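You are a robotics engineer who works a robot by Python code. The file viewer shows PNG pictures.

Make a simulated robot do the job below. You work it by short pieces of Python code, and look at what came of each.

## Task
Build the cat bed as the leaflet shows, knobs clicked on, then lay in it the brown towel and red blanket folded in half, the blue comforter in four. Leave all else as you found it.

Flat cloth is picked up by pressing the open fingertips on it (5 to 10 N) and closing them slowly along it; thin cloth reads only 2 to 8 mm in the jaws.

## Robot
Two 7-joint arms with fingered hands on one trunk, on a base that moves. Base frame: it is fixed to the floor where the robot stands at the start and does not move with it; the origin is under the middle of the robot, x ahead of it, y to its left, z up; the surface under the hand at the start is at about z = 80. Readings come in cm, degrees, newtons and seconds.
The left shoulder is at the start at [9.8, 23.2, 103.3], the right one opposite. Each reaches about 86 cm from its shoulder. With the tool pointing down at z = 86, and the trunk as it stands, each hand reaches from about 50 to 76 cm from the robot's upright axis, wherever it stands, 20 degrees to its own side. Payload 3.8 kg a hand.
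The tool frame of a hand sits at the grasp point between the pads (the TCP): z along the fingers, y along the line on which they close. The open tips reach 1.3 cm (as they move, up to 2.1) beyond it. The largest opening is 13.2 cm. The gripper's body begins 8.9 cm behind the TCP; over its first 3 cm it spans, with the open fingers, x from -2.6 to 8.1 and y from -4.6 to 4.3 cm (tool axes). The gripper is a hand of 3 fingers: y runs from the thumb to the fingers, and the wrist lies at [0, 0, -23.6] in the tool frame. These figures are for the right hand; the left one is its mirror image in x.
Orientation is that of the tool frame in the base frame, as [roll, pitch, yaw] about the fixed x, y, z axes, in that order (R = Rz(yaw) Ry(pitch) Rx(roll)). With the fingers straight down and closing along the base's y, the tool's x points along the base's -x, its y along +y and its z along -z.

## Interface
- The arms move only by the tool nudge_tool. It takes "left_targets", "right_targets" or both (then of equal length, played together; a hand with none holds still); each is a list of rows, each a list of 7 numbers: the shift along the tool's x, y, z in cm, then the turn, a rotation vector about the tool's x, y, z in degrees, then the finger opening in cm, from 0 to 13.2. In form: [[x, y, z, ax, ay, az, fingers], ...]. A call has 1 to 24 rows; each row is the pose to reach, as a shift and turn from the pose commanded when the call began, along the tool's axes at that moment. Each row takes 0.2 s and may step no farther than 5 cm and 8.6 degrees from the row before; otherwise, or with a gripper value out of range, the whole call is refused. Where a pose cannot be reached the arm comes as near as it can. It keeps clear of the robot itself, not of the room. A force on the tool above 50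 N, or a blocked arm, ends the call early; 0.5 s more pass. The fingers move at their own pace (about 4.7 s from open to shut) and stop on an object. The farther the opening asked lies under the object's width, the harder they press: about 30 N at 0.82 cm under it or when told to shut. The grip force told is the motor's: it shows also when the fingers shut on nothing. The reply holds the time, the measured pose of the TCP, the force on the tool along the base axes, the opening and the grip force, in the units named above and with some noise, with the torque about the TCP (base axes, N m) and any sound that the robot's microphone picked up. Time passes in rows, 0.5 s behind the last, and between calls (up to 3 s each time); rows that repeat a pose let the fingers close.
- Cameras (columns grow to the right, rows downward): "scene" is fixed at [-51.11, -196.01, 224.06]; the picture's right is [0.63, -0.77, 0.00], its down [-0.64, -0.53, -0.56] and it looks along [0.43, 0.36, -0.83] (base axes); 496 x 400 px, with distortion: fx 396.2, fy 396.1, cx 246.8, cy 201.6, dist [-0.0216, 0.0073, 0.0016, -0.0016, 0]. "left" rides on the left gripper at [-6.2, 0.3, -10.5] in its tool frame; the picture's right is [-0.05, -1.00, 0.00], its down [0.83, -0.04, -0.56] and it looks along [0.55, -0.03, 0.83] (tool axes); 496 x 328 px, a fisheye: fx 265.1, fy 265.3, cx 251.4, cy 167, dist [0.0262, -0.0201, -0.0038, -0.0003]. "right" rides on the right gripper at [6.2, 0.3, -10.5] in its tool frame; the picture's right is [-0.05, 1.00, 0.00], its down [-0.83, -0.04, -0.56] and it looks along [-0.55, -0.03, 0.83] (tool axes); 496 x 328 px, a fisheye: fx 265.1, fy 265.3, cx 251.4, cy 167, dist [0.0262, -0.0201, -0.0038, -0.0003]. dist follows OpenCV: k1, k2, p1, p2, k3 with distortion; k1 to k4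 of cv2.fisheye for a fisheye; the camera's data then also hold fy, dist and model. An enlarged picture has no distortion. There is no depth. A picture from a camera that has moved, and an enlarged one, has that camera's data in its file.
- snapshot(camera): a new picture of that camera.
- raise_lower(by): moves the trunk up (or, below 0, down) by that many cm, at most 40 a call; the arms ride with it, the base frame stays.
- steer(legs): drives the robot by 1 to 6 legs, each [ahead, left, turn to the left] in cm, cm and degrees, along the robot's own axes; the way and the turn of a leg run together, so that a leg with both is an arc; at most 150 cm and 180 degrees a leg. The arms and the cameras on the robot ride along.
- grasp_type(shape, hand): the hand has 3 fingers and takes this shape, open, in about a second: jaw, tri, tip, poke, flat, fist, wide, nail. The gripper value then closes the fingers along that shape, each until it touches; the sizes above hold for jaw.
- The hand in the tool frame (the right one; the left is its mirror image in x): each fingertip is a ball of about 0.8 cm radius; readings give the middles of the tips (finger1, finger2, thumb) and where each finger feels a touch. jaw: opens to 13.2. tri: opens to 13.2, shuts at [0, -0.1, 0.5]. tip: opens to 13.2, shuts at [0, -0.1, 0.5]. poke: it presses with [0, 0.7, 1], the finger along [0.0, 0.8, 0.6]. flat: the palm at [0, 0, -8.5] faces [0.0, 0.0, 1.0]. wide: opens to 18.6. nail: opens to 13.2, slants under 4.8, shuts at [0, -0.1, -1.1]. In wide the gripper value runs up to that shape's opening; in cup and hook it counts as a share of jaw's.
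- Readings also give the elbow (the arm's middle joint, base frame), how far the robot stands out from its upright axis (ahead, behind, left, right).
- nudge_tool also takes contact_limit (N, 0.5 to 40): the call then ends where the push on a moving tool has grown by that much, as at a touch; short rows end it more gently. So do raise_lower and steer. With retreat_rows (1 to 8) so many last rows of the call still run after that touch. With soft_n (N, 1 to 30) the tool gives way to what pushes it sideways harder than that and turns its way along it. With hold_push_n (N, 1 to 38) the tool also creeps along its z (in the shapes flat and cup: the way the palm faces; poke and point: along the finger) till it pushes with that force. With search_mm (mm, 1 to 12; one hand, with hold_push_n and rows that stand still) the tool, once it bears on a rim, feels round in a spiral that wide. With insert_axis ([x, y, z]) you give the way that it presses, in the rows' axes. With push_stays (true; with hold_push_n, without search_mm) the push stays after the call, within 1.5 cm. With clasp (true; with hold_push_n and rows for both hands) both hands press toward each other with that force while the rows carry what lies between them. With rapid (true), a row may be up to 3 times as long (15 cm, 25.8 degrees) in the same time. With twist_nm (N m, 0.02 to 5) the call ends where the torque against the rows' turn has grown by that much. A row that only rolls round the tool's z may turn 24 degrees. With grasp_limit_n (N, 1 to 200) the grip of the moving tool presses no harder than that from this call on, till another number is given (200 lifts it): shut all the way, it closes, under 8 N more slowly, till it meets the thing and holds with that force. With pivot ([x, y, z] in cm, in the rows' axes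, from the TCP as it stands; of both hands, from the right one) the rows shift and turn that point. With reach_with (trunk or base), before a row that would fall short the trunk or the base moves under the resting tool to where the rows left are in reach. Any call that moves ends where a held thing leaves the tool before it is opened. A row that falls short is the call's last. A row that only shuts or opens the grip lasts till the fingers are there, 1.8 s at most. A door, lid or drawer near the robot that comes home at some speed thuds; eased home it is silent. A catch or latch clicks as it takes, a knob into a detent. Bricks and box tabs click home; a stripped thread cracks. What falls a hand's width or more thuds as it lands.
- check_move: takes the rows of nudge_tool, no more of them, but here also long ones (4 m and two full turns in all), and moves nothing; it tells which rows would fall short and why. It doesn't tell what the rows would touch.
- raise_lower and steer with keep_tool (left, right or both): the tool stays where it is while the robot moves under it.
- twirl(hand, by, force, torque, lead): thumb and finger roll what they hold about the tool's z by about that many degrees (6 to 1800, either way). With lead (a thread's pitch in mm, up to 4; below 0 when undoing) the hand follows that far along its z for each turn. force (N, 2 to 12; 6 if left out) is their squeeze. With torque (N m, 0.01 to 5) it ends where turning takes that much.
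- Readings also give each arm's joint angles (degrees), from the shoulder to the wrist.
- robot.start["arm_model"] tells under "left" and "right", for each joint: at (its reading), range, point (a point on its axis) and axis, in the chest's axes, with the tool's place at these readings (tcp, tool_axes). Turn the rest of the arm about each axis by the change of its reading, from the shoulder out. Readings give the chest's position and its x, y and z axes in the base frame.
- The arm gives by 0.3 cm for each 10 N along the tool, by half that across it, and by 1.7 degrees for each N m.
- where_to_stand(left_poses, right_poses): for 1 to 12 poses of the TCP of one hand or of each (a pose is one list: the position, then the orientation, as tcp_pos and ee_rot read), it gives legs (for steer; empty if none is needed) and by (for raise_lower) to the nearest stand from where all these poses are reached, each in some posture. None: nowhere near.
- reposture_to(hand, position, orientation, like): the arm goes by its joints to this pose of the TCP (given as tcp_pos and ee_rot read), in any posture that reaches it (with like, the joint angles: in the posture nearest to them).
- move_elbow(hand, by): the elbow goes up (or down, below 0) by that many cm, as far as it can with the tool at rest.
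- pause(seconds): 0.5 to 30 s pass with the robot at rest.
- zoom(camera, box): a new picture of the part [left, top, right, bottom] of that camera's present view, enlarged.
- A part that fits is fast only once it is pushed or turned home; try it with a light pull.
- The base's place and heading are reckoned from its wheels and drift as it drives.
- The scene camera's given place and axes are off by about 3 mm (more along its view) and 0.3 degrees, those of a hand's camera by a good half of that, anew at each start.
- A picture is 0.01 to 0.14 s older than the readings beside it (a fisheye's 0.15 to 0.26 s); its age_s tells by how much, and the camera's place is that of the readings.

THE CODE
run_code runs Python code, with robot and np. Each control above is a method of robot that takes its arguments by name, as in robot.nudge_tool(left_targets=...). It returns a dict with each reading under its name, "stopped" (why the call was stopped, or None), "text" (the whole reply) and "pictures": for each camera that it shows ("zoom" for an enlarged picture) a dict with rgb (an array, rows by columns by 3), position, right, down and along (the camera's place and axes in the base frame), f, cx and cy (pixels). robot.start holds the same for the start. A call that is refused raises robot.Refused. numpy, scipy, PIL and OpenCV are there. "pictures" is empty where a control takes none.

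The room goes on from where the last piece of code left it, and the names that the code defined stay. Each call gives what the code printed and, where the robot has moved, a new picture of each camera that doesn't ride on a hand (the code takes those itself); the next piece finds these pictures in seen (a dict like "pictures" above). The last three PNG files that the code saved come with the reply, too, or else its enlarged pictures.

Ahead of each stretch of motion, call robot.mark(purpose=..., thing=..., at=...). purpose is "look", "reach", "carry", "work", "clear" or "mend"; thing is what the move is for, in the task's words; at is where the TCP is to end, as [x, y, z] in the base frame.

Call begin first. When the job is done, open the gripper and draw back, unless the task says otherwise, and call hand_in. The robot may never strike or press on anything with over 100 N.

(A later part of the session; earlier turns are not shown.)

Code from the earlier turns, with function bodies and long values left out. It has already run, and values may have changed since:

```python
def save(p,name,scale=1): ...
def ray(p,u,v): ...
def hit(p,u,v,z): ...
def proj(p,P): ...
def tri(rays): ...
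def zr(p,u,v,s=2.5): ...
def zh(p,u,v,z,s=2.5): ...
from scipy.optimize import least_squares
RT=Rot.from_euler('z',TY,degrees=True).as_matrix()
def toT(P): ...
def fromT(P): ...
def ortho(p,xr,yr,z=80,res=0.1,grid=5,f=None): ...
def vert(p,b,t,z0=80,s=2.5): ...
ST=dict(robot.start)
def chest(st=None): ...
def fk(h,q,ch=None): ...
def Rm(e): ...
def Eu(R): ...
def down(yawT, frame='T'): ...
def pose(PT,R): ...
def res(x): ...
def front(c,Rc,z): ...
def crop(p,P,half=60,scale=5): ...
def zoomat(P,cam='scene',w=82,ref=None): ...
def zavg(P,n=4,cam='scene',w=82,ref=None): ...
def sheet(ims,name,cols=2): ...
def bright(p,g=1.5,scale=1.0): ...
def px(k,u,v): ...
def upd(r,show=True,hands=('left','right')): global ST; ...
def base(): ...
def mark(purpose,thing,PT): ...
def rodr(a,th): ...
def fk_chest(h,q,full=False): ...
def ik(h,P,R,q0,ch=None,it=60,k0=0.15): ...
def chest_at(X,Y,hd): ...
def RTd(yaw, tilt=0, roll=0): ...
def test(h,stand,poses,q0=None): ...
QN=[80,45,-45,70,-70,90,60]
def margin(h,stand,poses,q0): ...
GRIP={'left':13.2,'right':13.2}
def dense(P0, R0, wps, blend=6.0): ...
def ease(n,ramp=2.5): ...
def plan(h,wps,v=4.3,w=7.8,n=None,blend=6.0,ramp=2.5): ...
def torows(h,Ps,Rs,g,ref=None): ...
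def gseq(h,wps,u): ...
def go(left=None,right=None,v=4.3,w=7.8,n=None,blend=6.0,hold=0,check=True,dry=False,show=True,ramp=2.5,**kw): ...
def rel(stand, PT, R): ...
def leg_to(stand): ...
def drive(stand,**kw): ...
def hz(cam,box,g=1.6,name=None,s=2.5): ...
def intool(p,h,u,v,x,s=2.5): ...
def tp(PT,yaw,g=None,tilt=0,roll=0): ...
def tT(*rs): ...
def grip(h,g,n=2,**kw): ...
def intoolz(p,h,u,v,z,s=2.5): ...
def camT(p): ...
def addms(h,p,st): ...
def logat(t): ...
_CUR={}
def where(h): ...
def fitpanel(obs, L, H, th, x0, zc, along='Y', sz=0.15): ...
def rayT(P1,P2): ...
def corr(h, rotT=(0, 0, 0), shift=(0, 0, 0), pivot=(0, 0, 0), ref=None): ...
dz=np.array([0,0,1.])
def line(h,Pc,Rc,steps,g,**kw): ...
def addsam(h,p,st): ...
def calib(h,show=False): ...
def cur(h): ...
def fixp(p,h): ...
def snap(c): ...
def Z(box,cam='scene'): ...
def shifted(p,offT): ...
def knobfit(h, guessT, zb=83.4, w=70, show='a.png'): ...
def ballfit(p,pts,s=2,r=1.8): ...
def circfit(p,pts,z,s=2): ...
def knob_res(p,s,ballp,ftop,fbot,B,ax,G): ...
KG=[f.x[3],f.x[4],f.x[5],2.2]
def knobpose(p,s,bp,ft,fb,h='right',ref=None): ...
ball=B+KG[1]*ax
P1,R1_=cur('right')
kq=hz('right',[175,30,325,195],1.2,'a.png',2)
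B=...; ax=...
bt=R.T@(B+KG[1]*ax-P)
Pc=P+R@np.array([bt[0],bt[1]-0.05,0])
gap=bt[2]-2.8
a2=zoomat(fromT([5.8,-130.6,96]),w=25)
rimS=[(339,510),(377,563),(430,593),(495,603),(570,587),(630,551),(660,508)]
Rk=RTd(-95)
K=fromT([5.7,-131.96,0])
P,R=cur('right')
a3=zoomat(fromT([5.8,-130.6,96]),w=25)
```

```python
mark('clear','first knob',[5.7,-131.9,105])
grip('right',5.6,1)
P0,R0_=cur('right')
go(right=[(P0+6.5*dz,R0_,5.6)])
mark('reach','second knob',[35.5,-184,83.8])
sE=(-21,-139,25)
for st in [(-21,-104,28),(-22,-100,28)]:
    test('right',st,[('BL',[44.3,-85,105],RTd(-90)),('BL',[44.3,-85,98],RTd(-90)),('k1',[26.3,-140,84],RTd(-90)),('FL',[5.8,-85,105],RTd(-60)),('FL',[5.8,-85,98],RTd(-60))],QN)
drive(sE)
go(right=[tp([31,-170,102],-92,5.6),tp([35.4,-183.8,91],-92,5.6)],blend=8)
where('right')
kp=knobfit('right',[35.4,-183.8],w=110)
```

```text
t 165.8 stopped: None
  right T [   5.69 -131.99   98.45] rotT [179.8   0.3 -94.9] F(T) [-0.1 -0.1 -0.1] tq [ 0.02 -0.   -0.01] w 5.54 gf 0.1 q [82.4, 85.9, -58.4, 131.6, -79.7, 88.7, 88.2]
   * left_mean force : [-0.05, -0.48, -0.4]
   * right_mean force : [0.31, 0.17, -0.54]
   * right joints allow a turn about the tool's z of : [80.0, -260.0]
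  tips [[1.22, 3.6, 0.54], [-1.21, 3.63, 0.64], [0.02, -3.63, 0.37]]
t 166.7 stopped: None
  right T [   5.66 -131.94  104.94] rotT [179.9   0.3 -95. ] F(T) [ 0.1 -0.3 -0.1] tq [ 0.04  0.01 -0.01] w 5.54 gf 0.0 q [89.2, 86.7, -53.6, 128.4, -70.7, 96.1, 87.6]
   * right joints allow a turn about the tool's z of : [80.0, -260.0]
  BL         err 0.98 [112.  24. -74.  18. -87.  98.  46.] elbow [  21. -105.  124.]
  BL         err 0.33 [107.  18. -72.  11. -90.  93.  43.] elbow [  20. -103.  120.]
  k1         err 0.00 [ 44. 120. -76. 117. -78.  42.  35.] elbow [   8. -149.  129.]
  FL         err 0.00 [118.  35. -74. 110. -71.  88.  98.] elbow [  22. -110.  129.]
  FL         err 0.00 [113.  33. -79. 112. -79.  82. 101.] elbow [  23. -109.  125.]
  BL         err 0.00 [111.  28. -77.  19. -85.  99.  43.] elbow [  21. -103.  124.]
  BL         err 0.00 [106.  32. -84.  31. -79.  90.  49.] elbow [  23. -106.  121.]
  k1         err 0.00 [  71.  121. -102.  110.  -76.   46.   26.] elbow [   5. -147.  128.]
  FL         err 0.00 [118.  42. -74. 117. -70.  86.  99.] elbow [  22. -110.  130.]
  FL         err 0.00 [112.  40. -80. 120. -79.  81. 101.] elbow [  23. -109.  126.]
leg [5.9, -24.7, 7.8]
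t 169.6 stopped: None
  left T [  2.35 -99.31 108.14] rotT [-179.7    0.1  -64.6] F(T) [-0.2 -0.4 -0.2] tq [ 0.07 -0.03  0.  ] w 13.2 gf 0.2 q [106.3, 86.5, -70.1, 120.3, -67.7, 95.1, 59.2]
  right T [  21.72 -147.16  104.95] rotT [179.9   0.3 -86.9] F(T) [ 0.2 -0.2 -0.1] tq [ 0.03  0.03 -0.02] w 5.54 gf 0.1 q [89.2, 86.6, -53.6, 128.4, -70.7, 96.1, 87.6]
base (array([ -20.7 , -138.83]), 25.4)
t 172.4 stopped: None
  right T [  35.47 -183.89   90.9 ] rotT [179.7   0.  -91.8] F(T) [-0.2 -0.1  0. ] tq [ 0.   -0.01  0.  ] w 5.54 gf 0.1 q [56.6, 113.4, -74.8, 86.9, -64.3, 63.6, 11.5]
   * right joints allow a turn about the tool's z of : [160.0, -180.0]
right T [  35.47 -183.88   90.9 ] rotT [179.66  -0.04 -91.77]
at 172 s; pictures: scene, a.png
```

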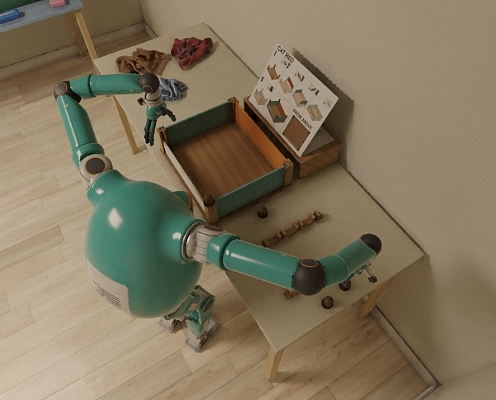

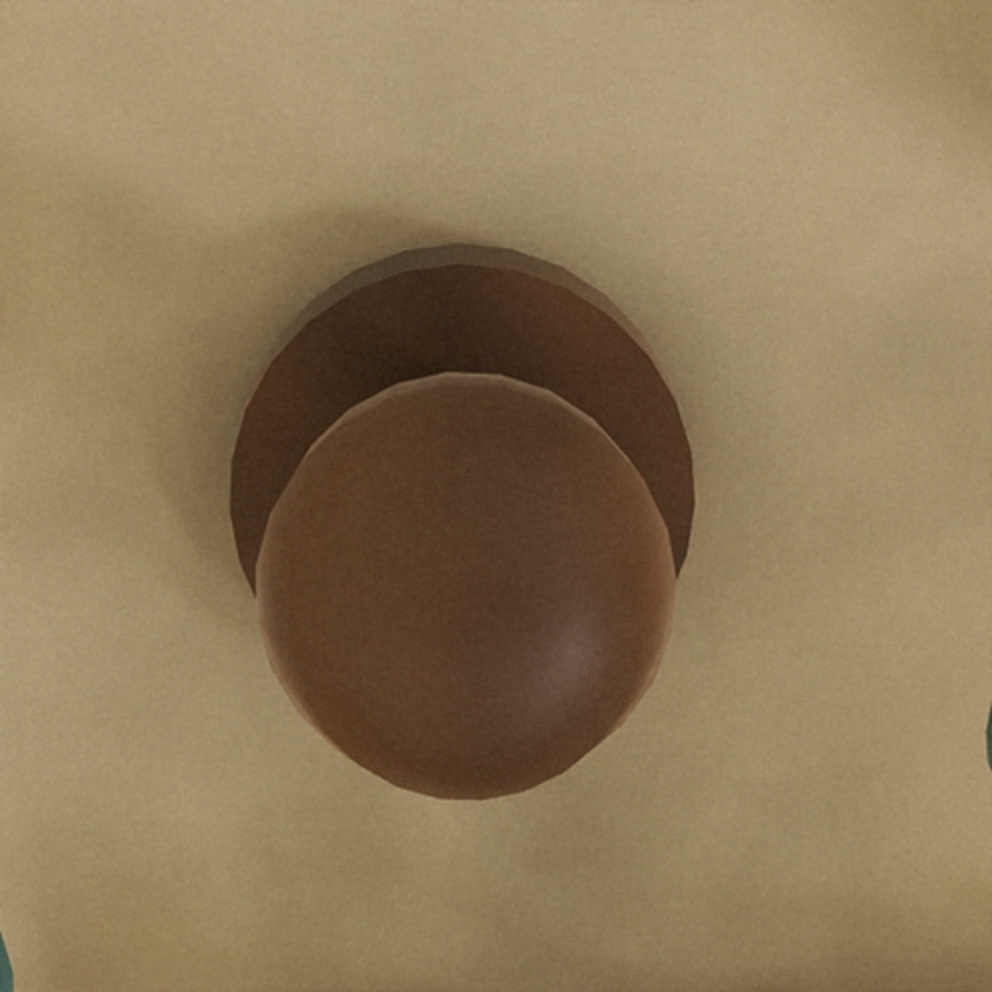

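```python
B0,_=knobpose(kp,2,[(470,371),(350,407),(275,510),(256,595),(320,738),(468,801),(600,745),(676,590),(640,478),(575,405)],[(465,264),(350,293),(265,375),(230,490),(575,297),(665,385),(694,490)],[(462,243),(370,263),(555,266)])
def settle(): upd(robot.pause(seconds=0.5),False)
settle(); where('right')
kp=knobfit('right',[35.4,-183.8],w=110)
```

```text
knob base [  35.61 -183.37   80.28] lean XY deg [-0.75 -0.11] in tool [-0.52 -0.19 10.62] ball in tool [-0.51 -0.13  7.56] res 0.03
right T [  35.48 -183.86   90.93] rotT [179.73  -0.08 -91.75]
at 173 s; pictures: scene, a.png
```

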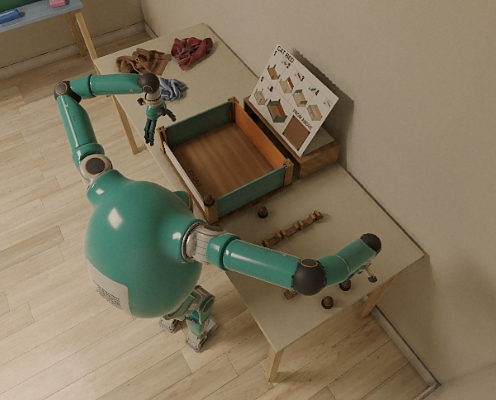

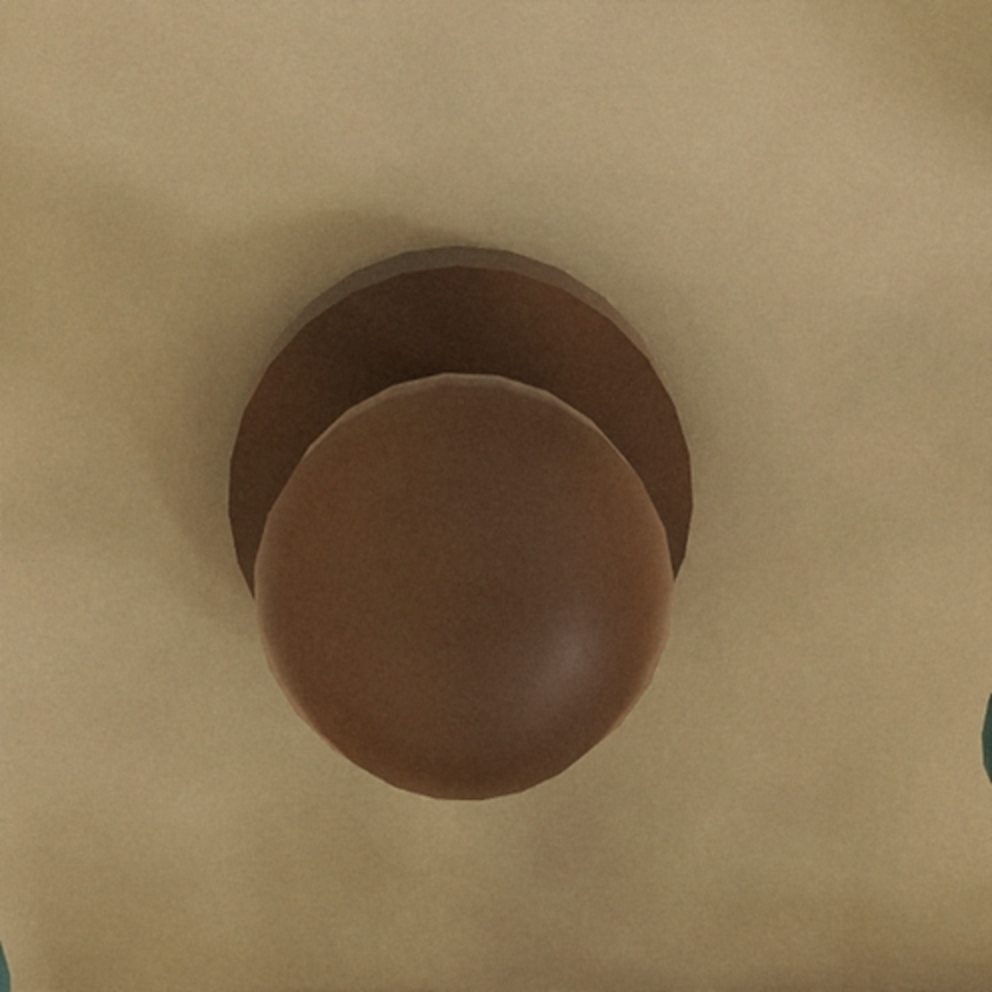

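```python
go(right=[tp([35.7,-183.3,87],-92,5.0),tp([35.7,-183.3,83.8],-92,5.0)],v=2.5,blend=1.5)
grip('right',0,2)
assert 2.3<ST['right_grip_width']<3.6
mark('carry','second knob',[44.4,-131.7,98.6])
go(right=[tp([35.8,-183,92],-92),tp([41,-158,104],-92),tp([44.4,-135,103.5],-92),tp([44.4,-131.4,102],-92)],blend=6,hold=1)
where('right')
kq=hz('right',[175,30,325,195],1.2,'a.png',2)
a=zoomat(fromT([44.3,-130.4,97]),w=25); bright(a,1.3,2).save('b.png')
```

```text
t 174.3 stopped: None
  right T [  35.76 -183.32   83.84] rotT [-179.6    0.2  -92.2] F(T) [-0.2 -0.2  0. ] tq [ 0.03 -0.01 -0.01] w 5.02 gf 0.1 q [51.9, 107.0, -77.6, 85.3, -65.6, 54.0, 13.1]
   * right joints allow a turn about the tool's z of : [160.0, -180.0]
t 176.0 stopped: None
  right T [  35.74 -183.31   83.87] rotT [-179.6    0.2  -92.2] F(T) [-0.  -0.2  0. ] tq [ 0.04  0.   -0.01] w 2.93 gf 30.0 q [51.9, 107.1, -77.6, 85.4, -65.6, 54.0, 13.1]
   * left_mean force : [0.04, -0.29, -0.34]
   * right_mean force : [-0.19, -0.12, 0.11]
   * right_touch : [[0.97, 1.67, 0.43], [-0.86, 1.61, 0.34], [0.01, -1.67, 0.19]]
   * right joints allow a turn about the tool's z of : [160.0, -180.0]
  tips [[1.21, 2.1, 0.44], [-1.21, 1.99, 0.48], [0.02, -2.21, 0.34]]
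t 179.9 stopped: None
  right T [  44.48 -131.37  101.89] rotT [179.9   0.1 -92.1] F(T) [-0.  -0.2 -0.3] tq [ 0.04 -0.01  0.  ] w 2.93 gf 30.0 q [99.5, 43.7, -63.5, 52.7, -92.7, 100.1, 57.8]
   * right_touch : [[0.82, 1.73, 0.41], [-0.93, 1.67, 0.41], [0.04, -1.68, 0.22]]
   * right joints allow a turn about the tool's z of : [110.0, -230.0]
right T [  44.5  -131.4   101.86] rotT [179.9    0.07 -92.09]
at 180 s; pictures: scene, a.png, b.png
```

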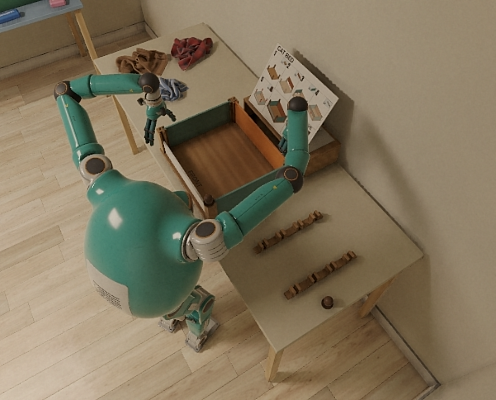

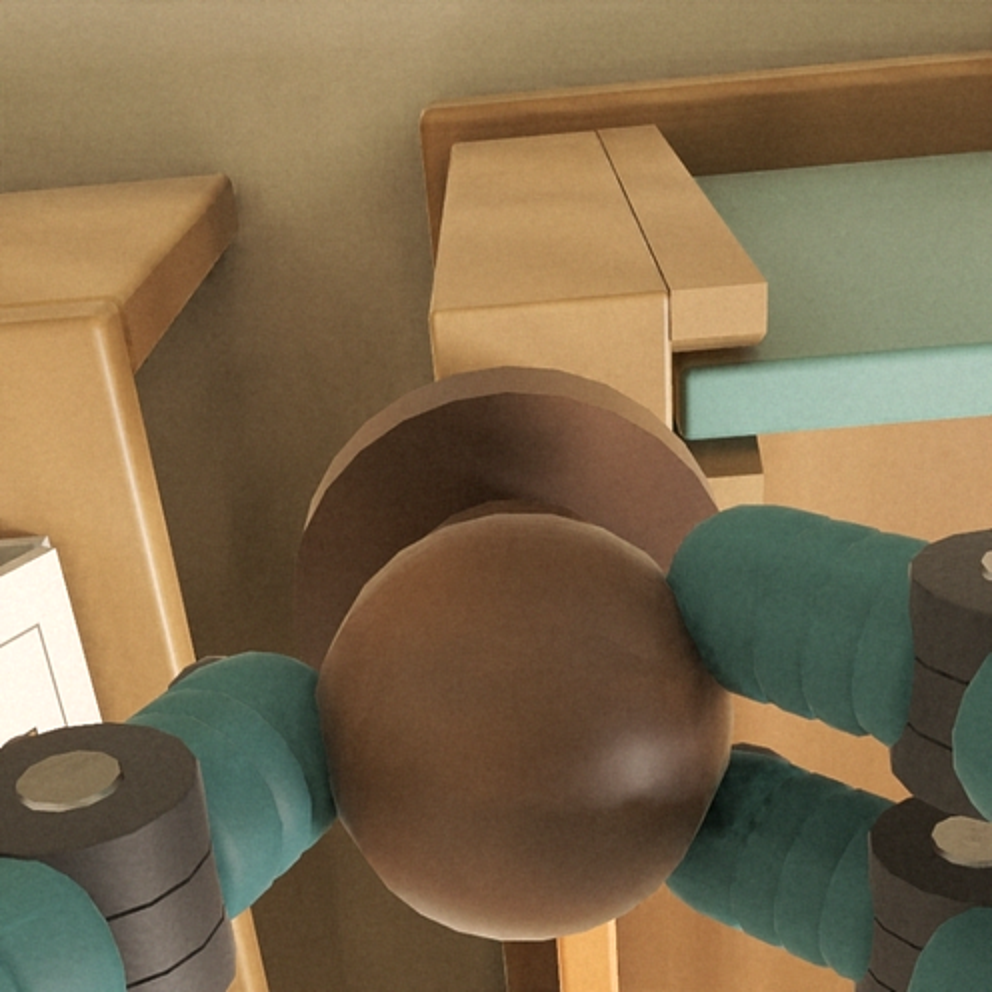

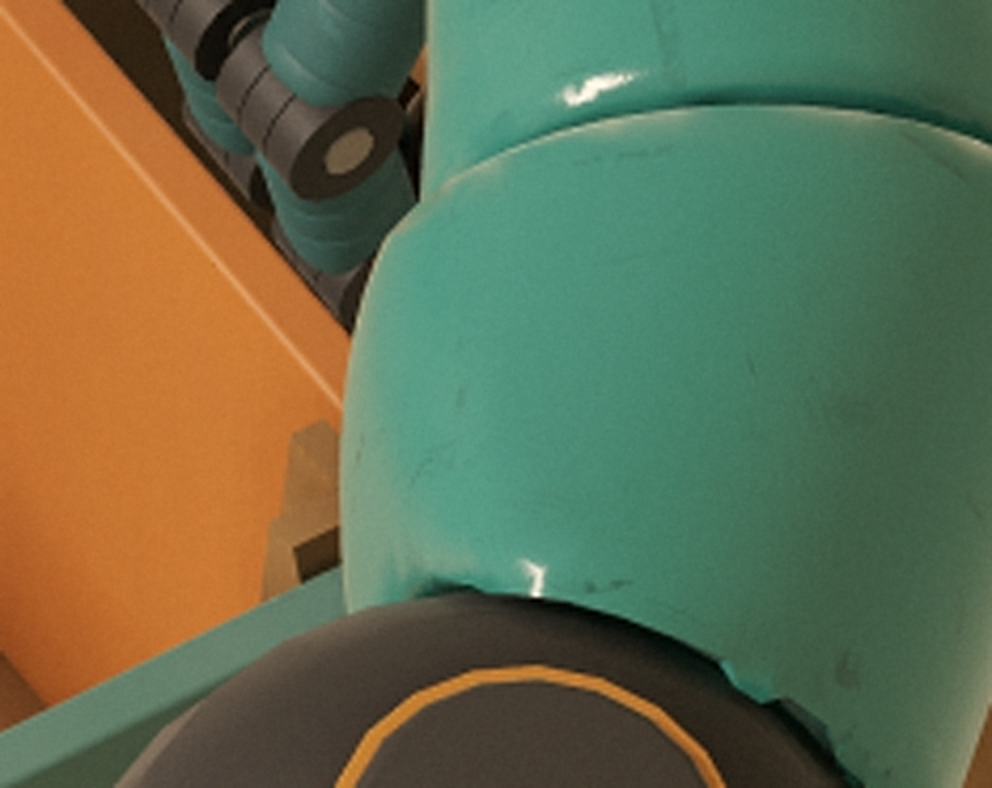

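```python
B,ax=knobpose(kq,2,[(520,513),(400,552),(335,640),(317,700),(385,900),(525,941),(650,900),(732,730),(660,567),(600,528)],[(505,393),(395,422),(330,490),(300,560),(610,412),(680,460),(712,500)],[(508,366),(420,383),(355,432),(590,379),(660,420)])
def postfit(p,s,outer,inner,lip,sx,sy):
    # outer corner, the core's other corner on the same face, and the lip's end on that face
    for z in (94.6,94.8,95.0,95.2):
        A_,B_,C_=[toT(zh(p,*uv,z,s)) for uv in (outer,inner,lip)]
        print(z,'core',np.linalg.norm(A_-B_).round(2),'with lip',np.linalg.norm(A_-C_).round(2),'peg',((A_+B_)/2+np.array([sx,sy,0])*1.39).round(2))
postfit(kq,2,(429,312),(669,291),(768,282),0,1)
```

```text
knob base [  44.38 -131.51   98.63] lean XY deg [-0.98  0.21] in tool [0.12 0.1  3.23] ball in tool [0.11 0.16 0.17] res 0.061
94.6 core 2.86 with lip 4.03 peg [  43.79 -131.9    94.6 ]
94.8 core 2.83 with lip 3.98 peg [  43.79 -131.95   94.8 ]
95.0 core 2.8 with lip 3.94 peg [  43.79 -132.     95.  ]
95.2 core 2.77 with lip 3.89 peg [  43.8  -132.05   95.2 ]
at 180 s; pictures: none, as the robot has not moved
```

```python
P0,_=cur('right')
Pc,Rc=corr('right',(0,0.5,0),(-0.59,-0.55,0),RT.T@(B-P0))
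mark('work','second knob onto its peg',toT(Pc-3.5*dz))
line('right',Pc,Rc,[0.5*(P0-Pc)-0.4*dz,-0.9,-1.3,-1.5],0)
kq=hz('right',[175,30,325,195],1.2,'a.png',2)
```

```text
t 181.0 stopped: None
  right T [  43.94 -131.96  100.32] rotT [179.2  -0.1 -92.1] F(T) [ 0.1 -0.2 -0.1] tq [0.03 0.02 0.01] w 2.93 gf 29.9 q [97.4, 45.0, -63.4, 55.9, -92.4, 99.3, 59.1]
   * right_touch : [[0.96, 1.76, 0.45], [-0.89, 1.65, 0.45], [-0.01, -1.68, 0.16]]
   * right joints allow a turn about the tool's z of : [110.0, -230.0]
right T [  43.94 -131.96  100.34] rotT [179.25  -0.12 -92.04]
at 181 s; pictures: scene, a.png
```

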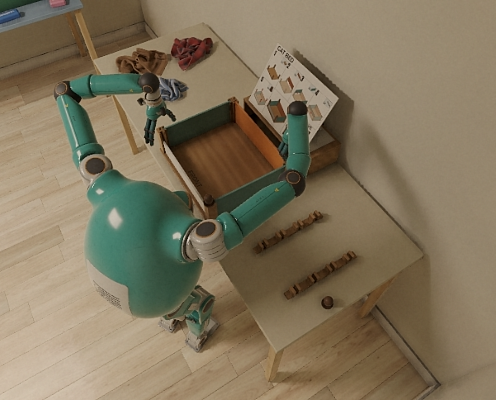

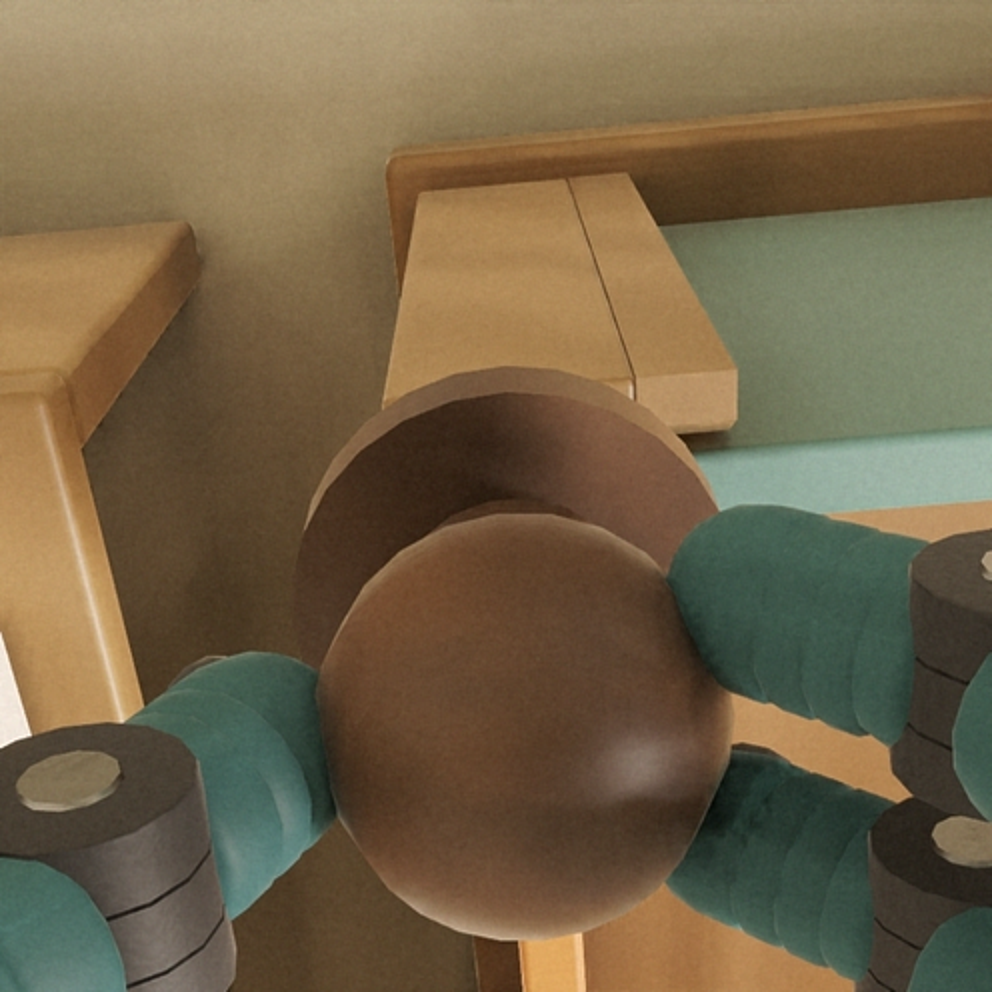

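```python
B,ax=knobpose(kq,2,[(520,513),(400,552),(335,640),(317,700),(385,900),(525,941),(650,900),(732,730),(660,567),(600,528)],[(505,393),(395,422),(330,490),(300,560),(610,412),(680,460),(712,500)],[(508,366),(420,383),(355,432),(590,379),(660,420)])
I_=toT(zh(kq,634,376,95.0,2)); C_=toT(zh(kq,737,367,95.0,2)); peg=I_+[1.4,1.39,0]; print(I_,C_,'peg',peg)
sh=peg-toT(B); sh[2]=0; print(sh); assert np.linalg.norm(sh)<0.7
Pc,Rc=corr('right',(0,0,0),sh)
r=line('right',Pc,Rc,[-0.1,-0.25,-0.5,-0.75,-1.0,-1.25,-1.5,-1.75,-2.0,-2.25,-2.5],0,contact_limit=4)
print('sank',(Pc-cur('right')[0])[2])
kq=hz('right',[175,30,325,195],1.2,'a.png',2)
```

```text
knob base [  43.79 -132.08   97.11] lean XY deg [-0.32  0.37] in tool [0.12 0.11 3.23] ball in tool [0.11 0.16 0.17] res 0.061
[  42.32 -133.46   95.  ] [  41.19 -133.46   95.  ] peg [  43.72 -132.07   95.  ]
[-0.07  0.01  0.  ]
t 183.5 stopped: stopped in row 10 (right hand): the force on the tool changed by as much as was asked; the commanded pose now lies on the row's line, as far along as the tool got
  right T [  43.86 -131.97   98.71] rotT [179.3  -0.1 -92. ] F(T) [ 0.1 -0.4  0.8] tq [ 0.05  0.01 -0.01] w 2.93 gf 30.0 q [95.9, 45.0, -63.7, 57.0, -92.7, 97.8, 59.6]
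   * right_touch : [[0.9, 1.71, 0.39], [-0.86, 1.57, 0.35], [-0.01, -1.69, 0.23]]
   * right joints allow a turn about the tool's z of : [110.0, -230.0]
   * stopped in row 10 (right hand) : the force on the tool changed by as much as was asked; the commanded pose now lies on the row's line, as far along as the tool got
right T [  43.86 -131.96   98.7 ] rotT [179.29  -0.09 -92.04]
sank 1.63618305350181
at 184 s; pictures: scene, a.png
```

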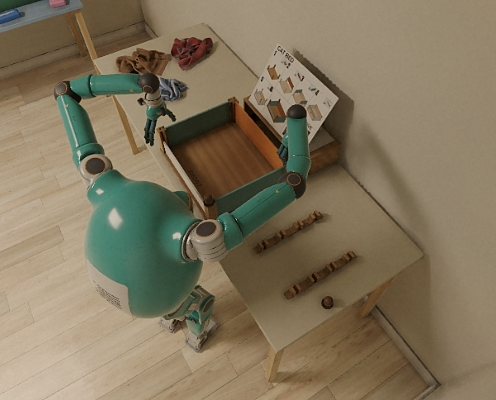

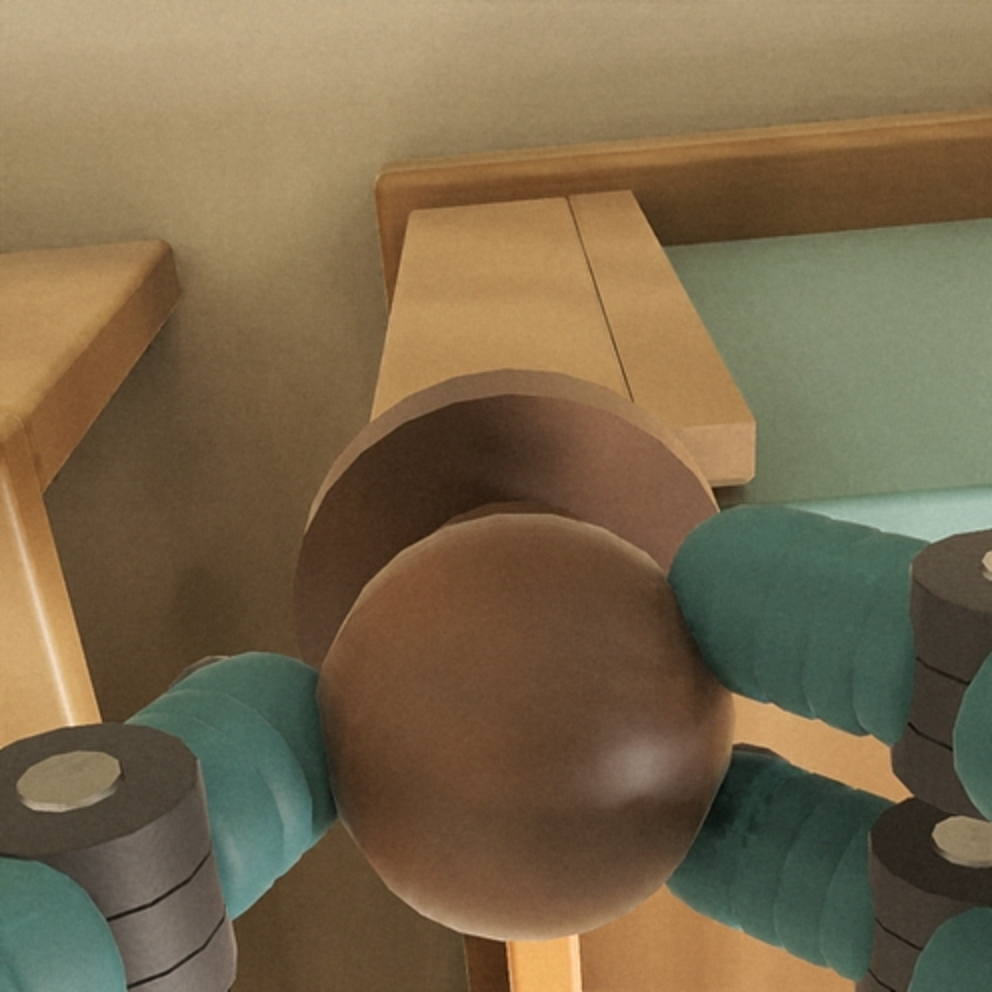

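```python
def presshome(bt,name):
    P,R=cur('right'); ball=P+R@np.array(bt); Rv=RTd(Eu(RT.T@R)[2])
    mark('work','press '+name+' home',toT(ball+2.5*dz))
    top=ball+3.35*dz-Rv@np.array([0,0.05,0])
    Ps=[P,P+1.0*dz,top-0.8*dz,top,top]
    upd(robot.nudge_tool(right_targets=torows('right',Ps,[R,R,Rv,Rv,Rv],[4.3,4.3,4.3,4.3,0])),True,('right',)); GRIP['right']=0
    print(ST['right_fingertips'])
    if ST['right_grip_width']>0.3: grip('right',0,1)
    return line('right',top,Rv,[-0.2-0.16*k for k in range(13)],0,contact_limit=28)
r=presshome([0.11,0.16,0.17],'second knob')
print(r.get('heard'))
```

```text
t 187.6 stopped: None
  right T [  43.69 -132.02  101.83] rotT [179.9   0.1 -92. ] F(T) [-0.  -0.2 -0.1] tq [0.04 0.   0.  ] w 0.0 gf 11.9 q [98.5, 46.0, -63.1, 57.6, -92.0, 100.2, 60.2]
   * right joints allow a turn about the tool's z of : [110.0, -230.0]
[[1.18, 0.32, 0.41], [-1.14, 0.34, 0.36], [-0.05, -0.29, 0.2]]
t 190.4 stopped: None
  right T [  43.55 -132.08  100.97] rotT [-179.8    0.3  -92. ] F(T) [-3.9 -3.4 22. ] tq [-0.01  0.04  0.  ] w 0.0 gf 30.2 q [97.3, 46.1, -63.2, 58.3, -92.3, 99.0, 60.3]
   * right_touch : [[0.76, -0.01, 0.67], None, None]
   * right joints allow a turn about the tool's z of : [110.0, -230.0]
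   * heard : snap
right T [  43.55 -132.06  100.96] rotT [-179.83    0.33  -91.95]
snap
at 190 s; pictures: scene
```

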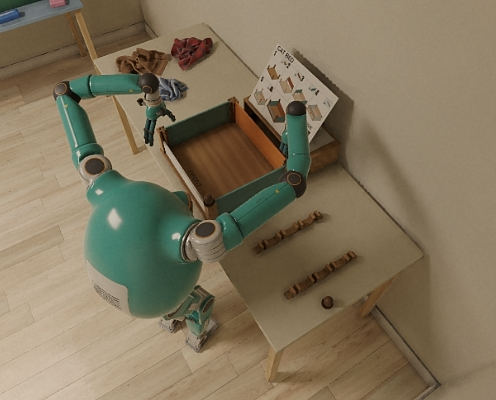

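```python
def usecmd(h,P,R): cur(h); k=_CUR[h]; _CUR[h]=(k[0],np.array(P),np.array(R),k[3])
usecmd('right',fromT([43.69,-132.02,101.83-2.12]),RTd(-92))
mark('reach','third knob',[25.3,-185.3,83.8])
go(right=[tp([43.7,-132.1,105],-92,0),tp([35,-160,103],-92,5.6),tp([25.4,-185.3,91],-92,5.6)],blend=5)
where('right')
kp=knobfit('right',[25.4,-185.3],w=110)
b=zoomat(fromT([44.3,-130.4,96]),w=25); bright(b,1.3,2).save('b.png')
```

```text
t 194.3 stopped: None
  right T [  25.38 -185.36   91.17] rotT [-179.9   -0.1  -92. ] F(T) [ 0.   0.  -0.1] tq [0.01 0.   0.  ] w 5.52 gf 0.1 q [57.5, 129.8, -86.3, 107.6, -62.8, 51.6, 10.7]
   * right joints allow a turn about the tool's z of : [210.0, -180.0]
right T [  25.38 -185.35   91.16] rotT [-179.89   -0.12  -91.95]
at 194 s; pictures: scene, a.png, b.png
```

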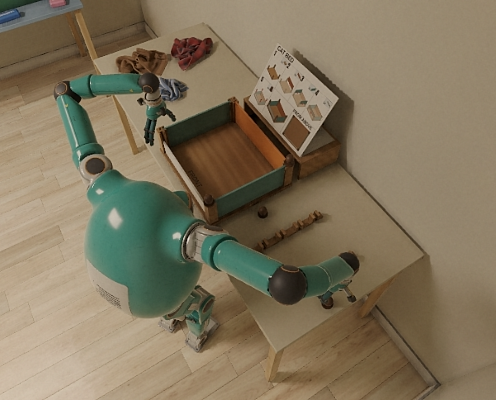

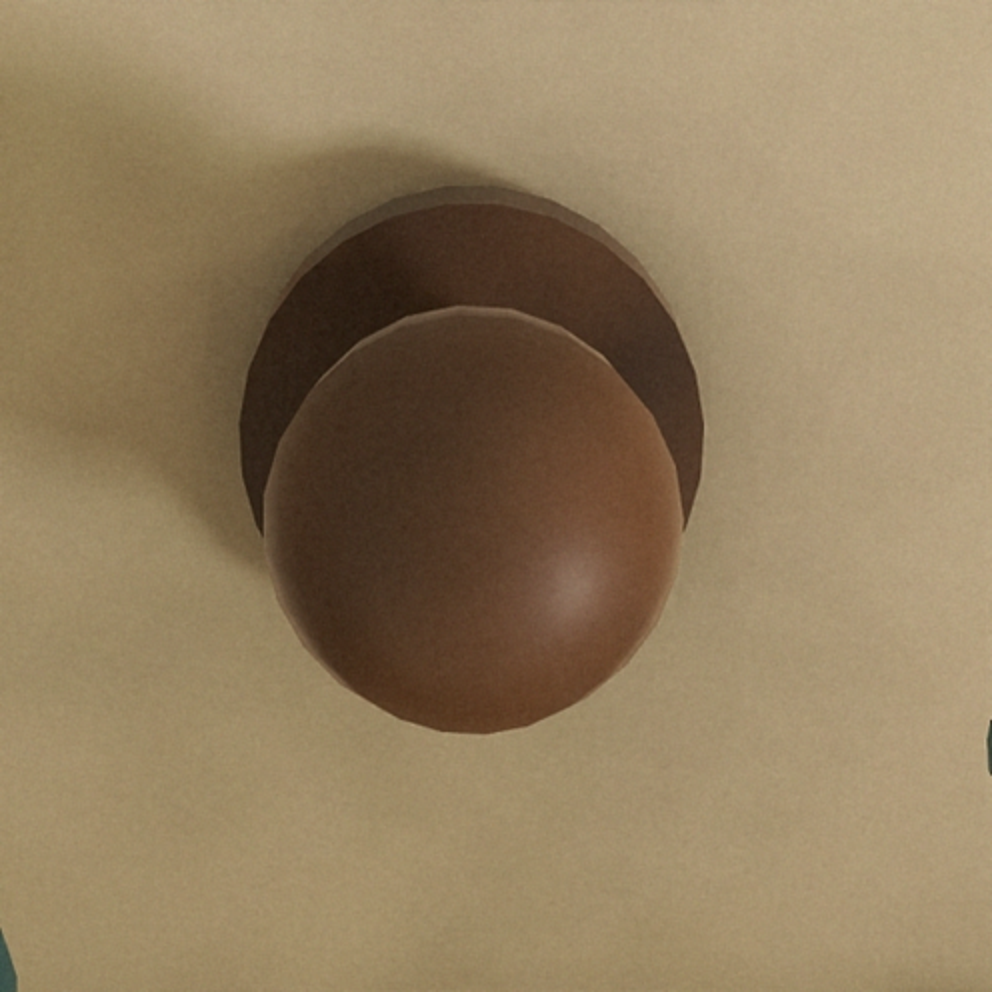

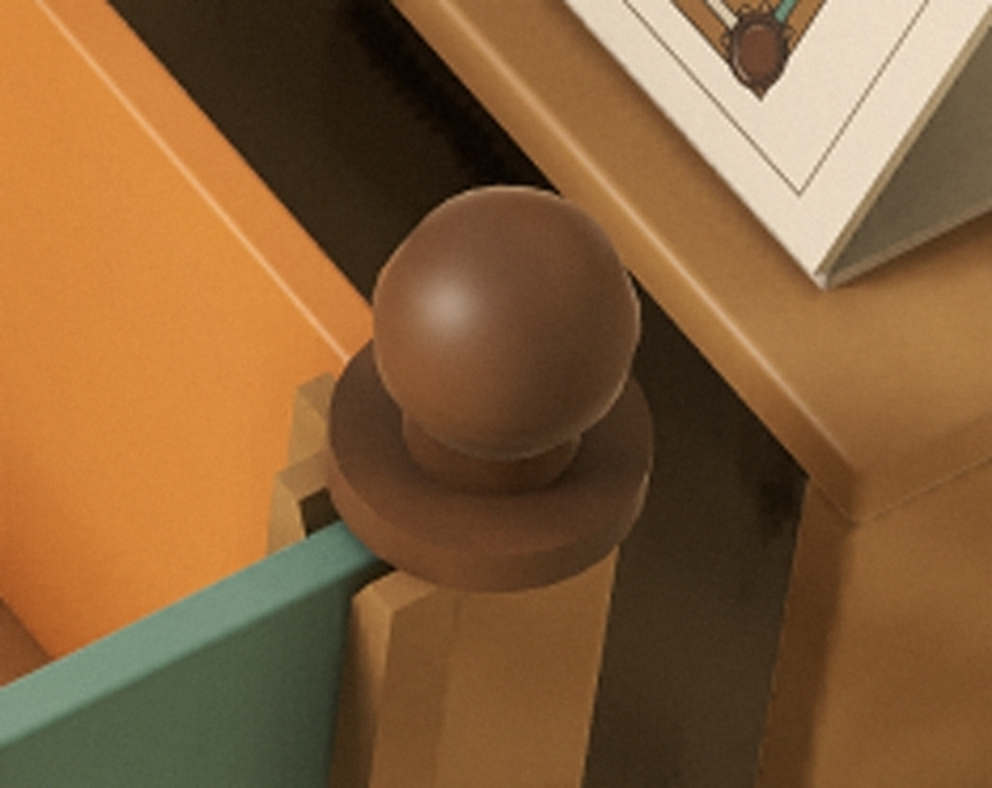

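```python
print('flush check',circfit(b,[(328,480),(355,540),(410,578),(485,592),(560,580),(620,540),(650,480)],94.5),toT(zh(b,390,613,94.5,2)))
B0,_=knobpose(kp,2,[(470,305),(355,345),(285,430),(263,540),(340,682),(475,735),(610,680),(684,530),(650,412),(580,340)],[(470,203),(360,233),(275,315),(239,430),(582,235),(670,320),(704,430)],[(472,185),(380,203),(565,207)])
K=toT(B0); assert np.linalg.norm(K-[25.4,-185.3,80.3])<1.2
go(right=[tp([K[0]+0.1,K[1],87],-92,5.0),tp([K[0]+0.1,K[1],83.8],-92,5.0)],v=2.5,blend=1.5)
grip('right',0,2)
assert 2.3<ST['right_grip_width']<3.6
mark('carry','third knob',[44.3,-85,98.6])
go(right=[tp([K[0]+0.1,K[1],92],-92),tp([33,-165,105.5],-92),tp([38,-138,106],-92)],blend=7)
sF=(-20.5,-97,28)
drive(sF)
go(right=[tp([43.8,-89,104],-88),tp([44.1,-85.2,102],-88)],blend=3,hold=1)
where('right')
kq=hz('right',[175,30,325,195],1.2,'a.png',2)
```

```text
flush check [  44.26 -130.41    2.23] [  41.69 -131.86   94.5 ]
knob base [  25.5  -185.4    80.19] lean XY deg [-0.74 -0.11] in tool [ 0.02 -0.1  10.97] ball in tool [ 0.03 -0.07  7.91] res 0.037
t 195.8 stopped: None
  right T [  25.68 -185.42   83.79] rotT [-179.9   -0.1  -92. ] F(T) [ 0.1 -0.2  0.1] tq [0.04 0.01 0.  ] w 4.99 gf 0.1 q [52.9, 120.9, -90.9, 104.6, -65.6, 40.9, 12.9]
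   * right joints allow a turn about the tool's z of : [160.0, -180.0]
t 197.4 stopped: None
  right T [  25.67 -185.42   83.78] rotT [-179.9   -0.1  -91.9] F(T) [-0.1 -0.1  0. ] tq [0.03 0.   0.  ] w 2.93 gf 30.6 q [52.9, 120.9, -90.9, 104.6, -65.6, 40.9, 12.8]
   * left_mean force : [-0.04, -0.37, -0.4]
   * right_mean force : [-0.13, -0.11, 0.08]
   * right_touch : [[0.86, 1.8, 0.38], [-0.88, 1.79, 0.46], [0.14, -1.45, 0.28]]
   * right joints allow a turn about the tool's z of : [160.0, -180.0]
  tips [[1.22, 2.17, 0.51], [-1.17, 2.25, 0.56], [-0.02, -2.16, 0.28]]
t 201.3 stopped: None
  right T [  38.2  -138.01  106.02] rotT [179.9   0.4 -92.4] F(T) [ 0.1 -0.3 -0.1] tq [0.04 0.01 0.  ] w 2.93 gf 29.7 q [97.9, 62.2, -62.6, 82.6, -83.2, 102.2, 71.3]
   * right_touch : [[0.88, 1.84, 0.42], [-0.85, 1.61, 0.44], [0.12, -1.43, 0.26]]
   * right joints allow a turn about the tool's z of : [100.0, -240.0]
leg [19.0, 37.3, 2.6]
t 205.2 stopped: None
  left T [  0.42 -56.67 108.16] rotT [-179.7    0.2  -61.9] F(T) [-0.1 -0.3 -0.4] tq [ 0.05 -0.02 -0.01] w 13.2 gf 0.0 q [106.2, 86.4, -70.2, 120.2, -67.8, 95.0, 59.2]
  right T [ 37.91 -93.58 106.08] rotT [179.7   0.2 -89.7] F(T) [ 0.  -0.3 -0.2] tq [ 0.05  0.01 -0.01] w 2.88 gf 29.6 q [98.1, 62.0, -62.6, 82.4, -83.1, 102.6, 71.3]
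   * right_touch : [[0.84, 1.73, 0.41], [-0.94, 1.69, 0.3], [0.1, -1.57, 0.33]]
base (array([-20.56, -97.45]), 28.4)
t 206.4 stopped: None
  right T [ 44.04 -85.09 102.05] rotT [-179.9    0.   -88. ] F(T) [-0.1 -0.1 -0.1] tq [ 0.04 -0.02  0.  ] w 2.88 gf 30.1 q [101.9, 41.1, -67.4, 48.1, -90.5, 98.5, 55.1]
   * right_touch : [[0.87, 1.72, 0.37], [-0.95, 1.66, 0.33], [0.07, -1.61, 0.29]]
   * right joints allow a turn about the tool's z of : [110.0, -220.0]
right T [ 44.05 -85.1  102.06] rotT [-179.95    0.05  -87.98]
at 206 s; pictures: scene, a.png
```

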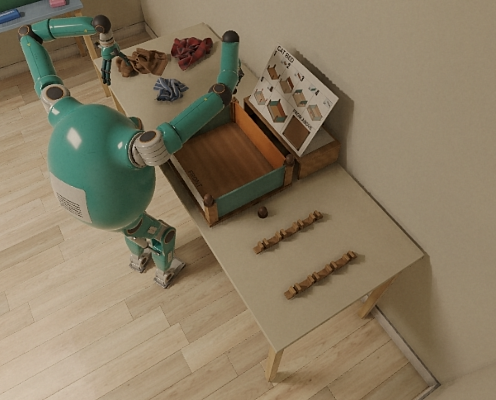

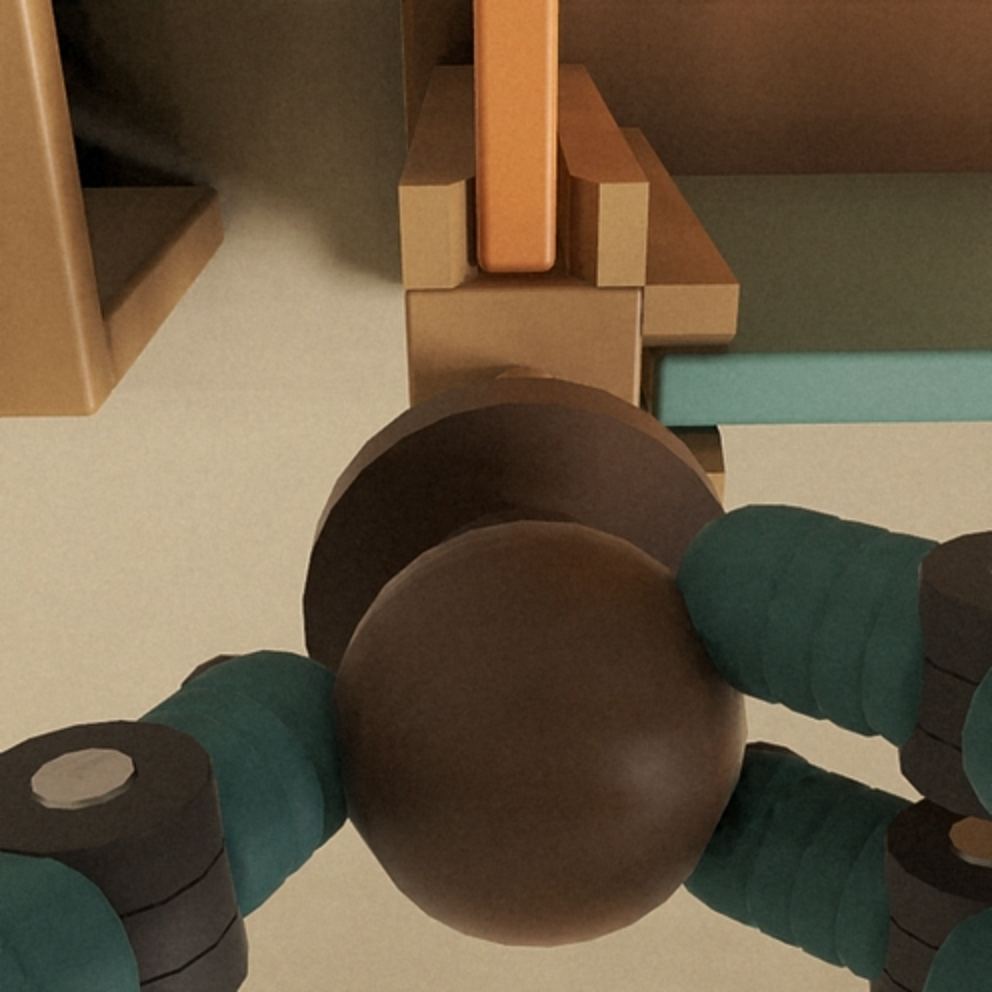

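```python
KP3=([(530,519),(420,556),(355,635),(335,705),(395,897),(540,947),(670,900),(746,730),(675,578),(610,533)],[(520,403),(410,430),(335,500),(303,600),(625,425),(690,470),(718,510)],[(530,376),(440,391),(370,432),(610,392),(680,437)])
B,ax=knobpose(kq,2,*KP3)
postfit(kq,2,(405,289),(645,286),(739,284),0,1)
peg=(toT(zh(kq,405,289,95.0,2))+toT(zh(kq,645,286,95.0,2)))/2+[0,1.39,0]
sh=peg-toT(B); sh[2]=0; print(sh); assert np.linalg.norm(sh)<2
P0,_=cur('right'); Pc,Rc=corr('right',(0,0,0),sh); d=B[2]-97.15
mark('work','third knob onto its peg',toT(Pc-3.5*dz))
line('right',Pc,Rc,[0.55*(P0-Pc)-0.25*d*dz,0.15*(P0-Pc)-0.55*d*dz,-0.85*d,-d],0)
kq=hz('right',[175,30,325,195],1.2,'a.png',2)
```

```text
knob base [ 43.9  -85.12  98.79] lean XY deg [-2.35 -0.2 ] in tool [0.02 0.16 3.27] ball in tool [0.02 0.28 0.22] res 0.049
94.6 core 2.87 with lip 3.99 peg [ 43.78 -85.78  94.6 ]
94.8 core 2.84 with lip 3.95 peg [ 43.78 -85.82  94.8 ]
95.0 core 2.81 with lip 3.91 peg [ 43.78 -85.87  95.  ]
95.2 core 2.78 with lip 3.86 peg [ 43.79 -85.91  95.2 ]
[-0.11 -0.75  0.  ]
t 207.5 stopped: None
  right T [ 44.02 -85.89 100.39] rotT [-179.8    0.1  -88. ] F(T) [ 0.1 -0.2 -0.1] tq [0.04 0.   0.01] w 2.88 gf 29.7 q [99.7, 42.9, -67.4, 51.8, -90.6, 96.9, 56.4]
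   * right_touch : [[0.95, 1.71, 0.38], [-0.93, 1.71, 0.4], [0.05, -1.65, 0.3]]
   * right joints allow a turn about the tool's z of : [110.0, -220.0]
right T [ 44.02 -85.88 100.38] rotT [-179.8     0.11  -88.  ]
at 208 s; pictures: scene, a.png
```

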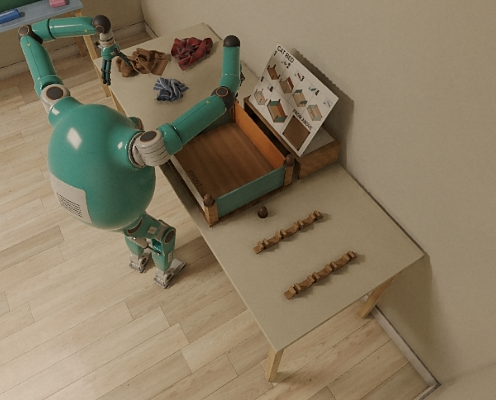

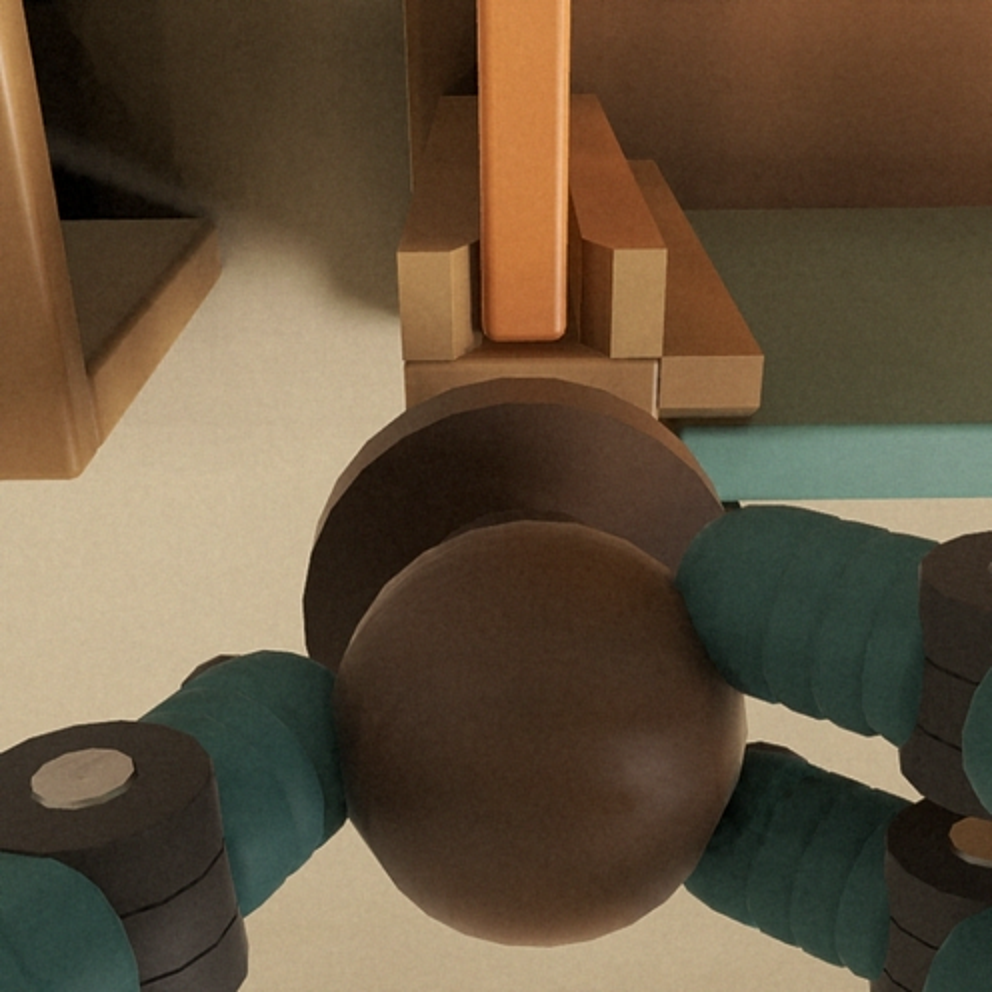

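```python
B,ax=knobpose(kq,2,*KP3)
peg=(toT(zh(kq,403,360,95.0,2))+toT(zh(kq,662,357,95.0,2)))/2+[0,1.39,0]
sh=peg-toT(B); sh[2]=0; print(peg,sh); assert np.linalg.norm(sh)<0.7
P0,R0_=cur('right'); bt=R0_.T@(B+KG[1]*ax-P0)
Pc,Rc=corr('right',(0,1.2,0),sh,RT.T@(B-P0))
r=line('right',Pc,Rc,[-0.1,-0.25,-0.5,-0.75,-1.0,-1.25,-1.5,-1.75,-2.0,-2.25,-2.5],0,contact_limit=4)
sank=(Pc-cur('right')[0])[2]; print('sank',sank)
if sank>1.35:
    r=presshome(bt,'third knob'); print(r.get('heard'))
```

```text
knob base [ 43.87 -85.89  97.11] lean XY deg [-2.48 -0.28] in tool [0.01 0.16 3.27] ball in tool [0.02 0.28 0.22] res 0.049
[ 43.7  -86.28  95.  ] [-0.17 -0.39  0.  ]
t 210.1 stopped: stopped in row 11 (right hand): the force on the tool changed by as much as was asked; the commanded pose now lies on the row's line, as far along as the tool got
  right T [ 43.89 -86.31  98.68] rotT [178.7   0.1 -88. ] F(T) [ 0.7 -0.5  0.9] tq [ 0.04 -0.03  0.  ] w 2.9 gf 30.5 q [98.1, 42.8, -67.4, 51.5, -90.1, 96.3, 55.7]
   * right_touch : [[0.9, 1.71, 0.43], [-0.86, 1.68, 0.37], [0.15, -1.61, 0.23]]
   * right joints allow a turn about the tool's z of : [110.0, -220.0]
   * stopped in row 11 (right hand) : the force on the tool changed by as much as was asked; the commanded pose now lies on the row's line, as far along as the tool got
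right T [ 43.87 -86.3   98.68] rotT [178.71   0.1  -87.98]
sank 1.693031367164565
t 214.6 stopped: None
  right T [ 43.57 -86.28 101.76] rotT [-180.    -0.1  -88. ] F(T) [-0.1 -0.3  0. ] tq [ 0.05 -0.   -0.01] w 0.0 gf 19.6 q [100.6, 44.1, -67.1, 53.5, -89.9, 98.5, 57.3]
   * right joints allow a turn about the tool's z of : [110.0, -230.0]
[[1.19, 0.26, 0.44], [-1.23, 0.32, 0.45], [0.02, -0.18, 0.17]]
t 217.4 stopped: None
  right T [ 43.46 -86.32 100.92] rotT [-179.8    0.1  -88. ] F(T) [-3.7 -3.2 22.2] tq [-0.01  0.04 -0.01] w 0.0 gf 29.9 q [99.6, 44.0, -67.2, 53.8, -90.3, 97.4, 57.3]
   * right_touch : [[0.77, 0.03, 0.54], None, None]
   * right joints allow a turn about the tool's z of : [110.0, -230.0]
   * heard : snap
right T [ 43.47 -86.3  100.92] rotT [-179.78    0.09  -87.95]
snap
at 217 s; pictures: scene
```

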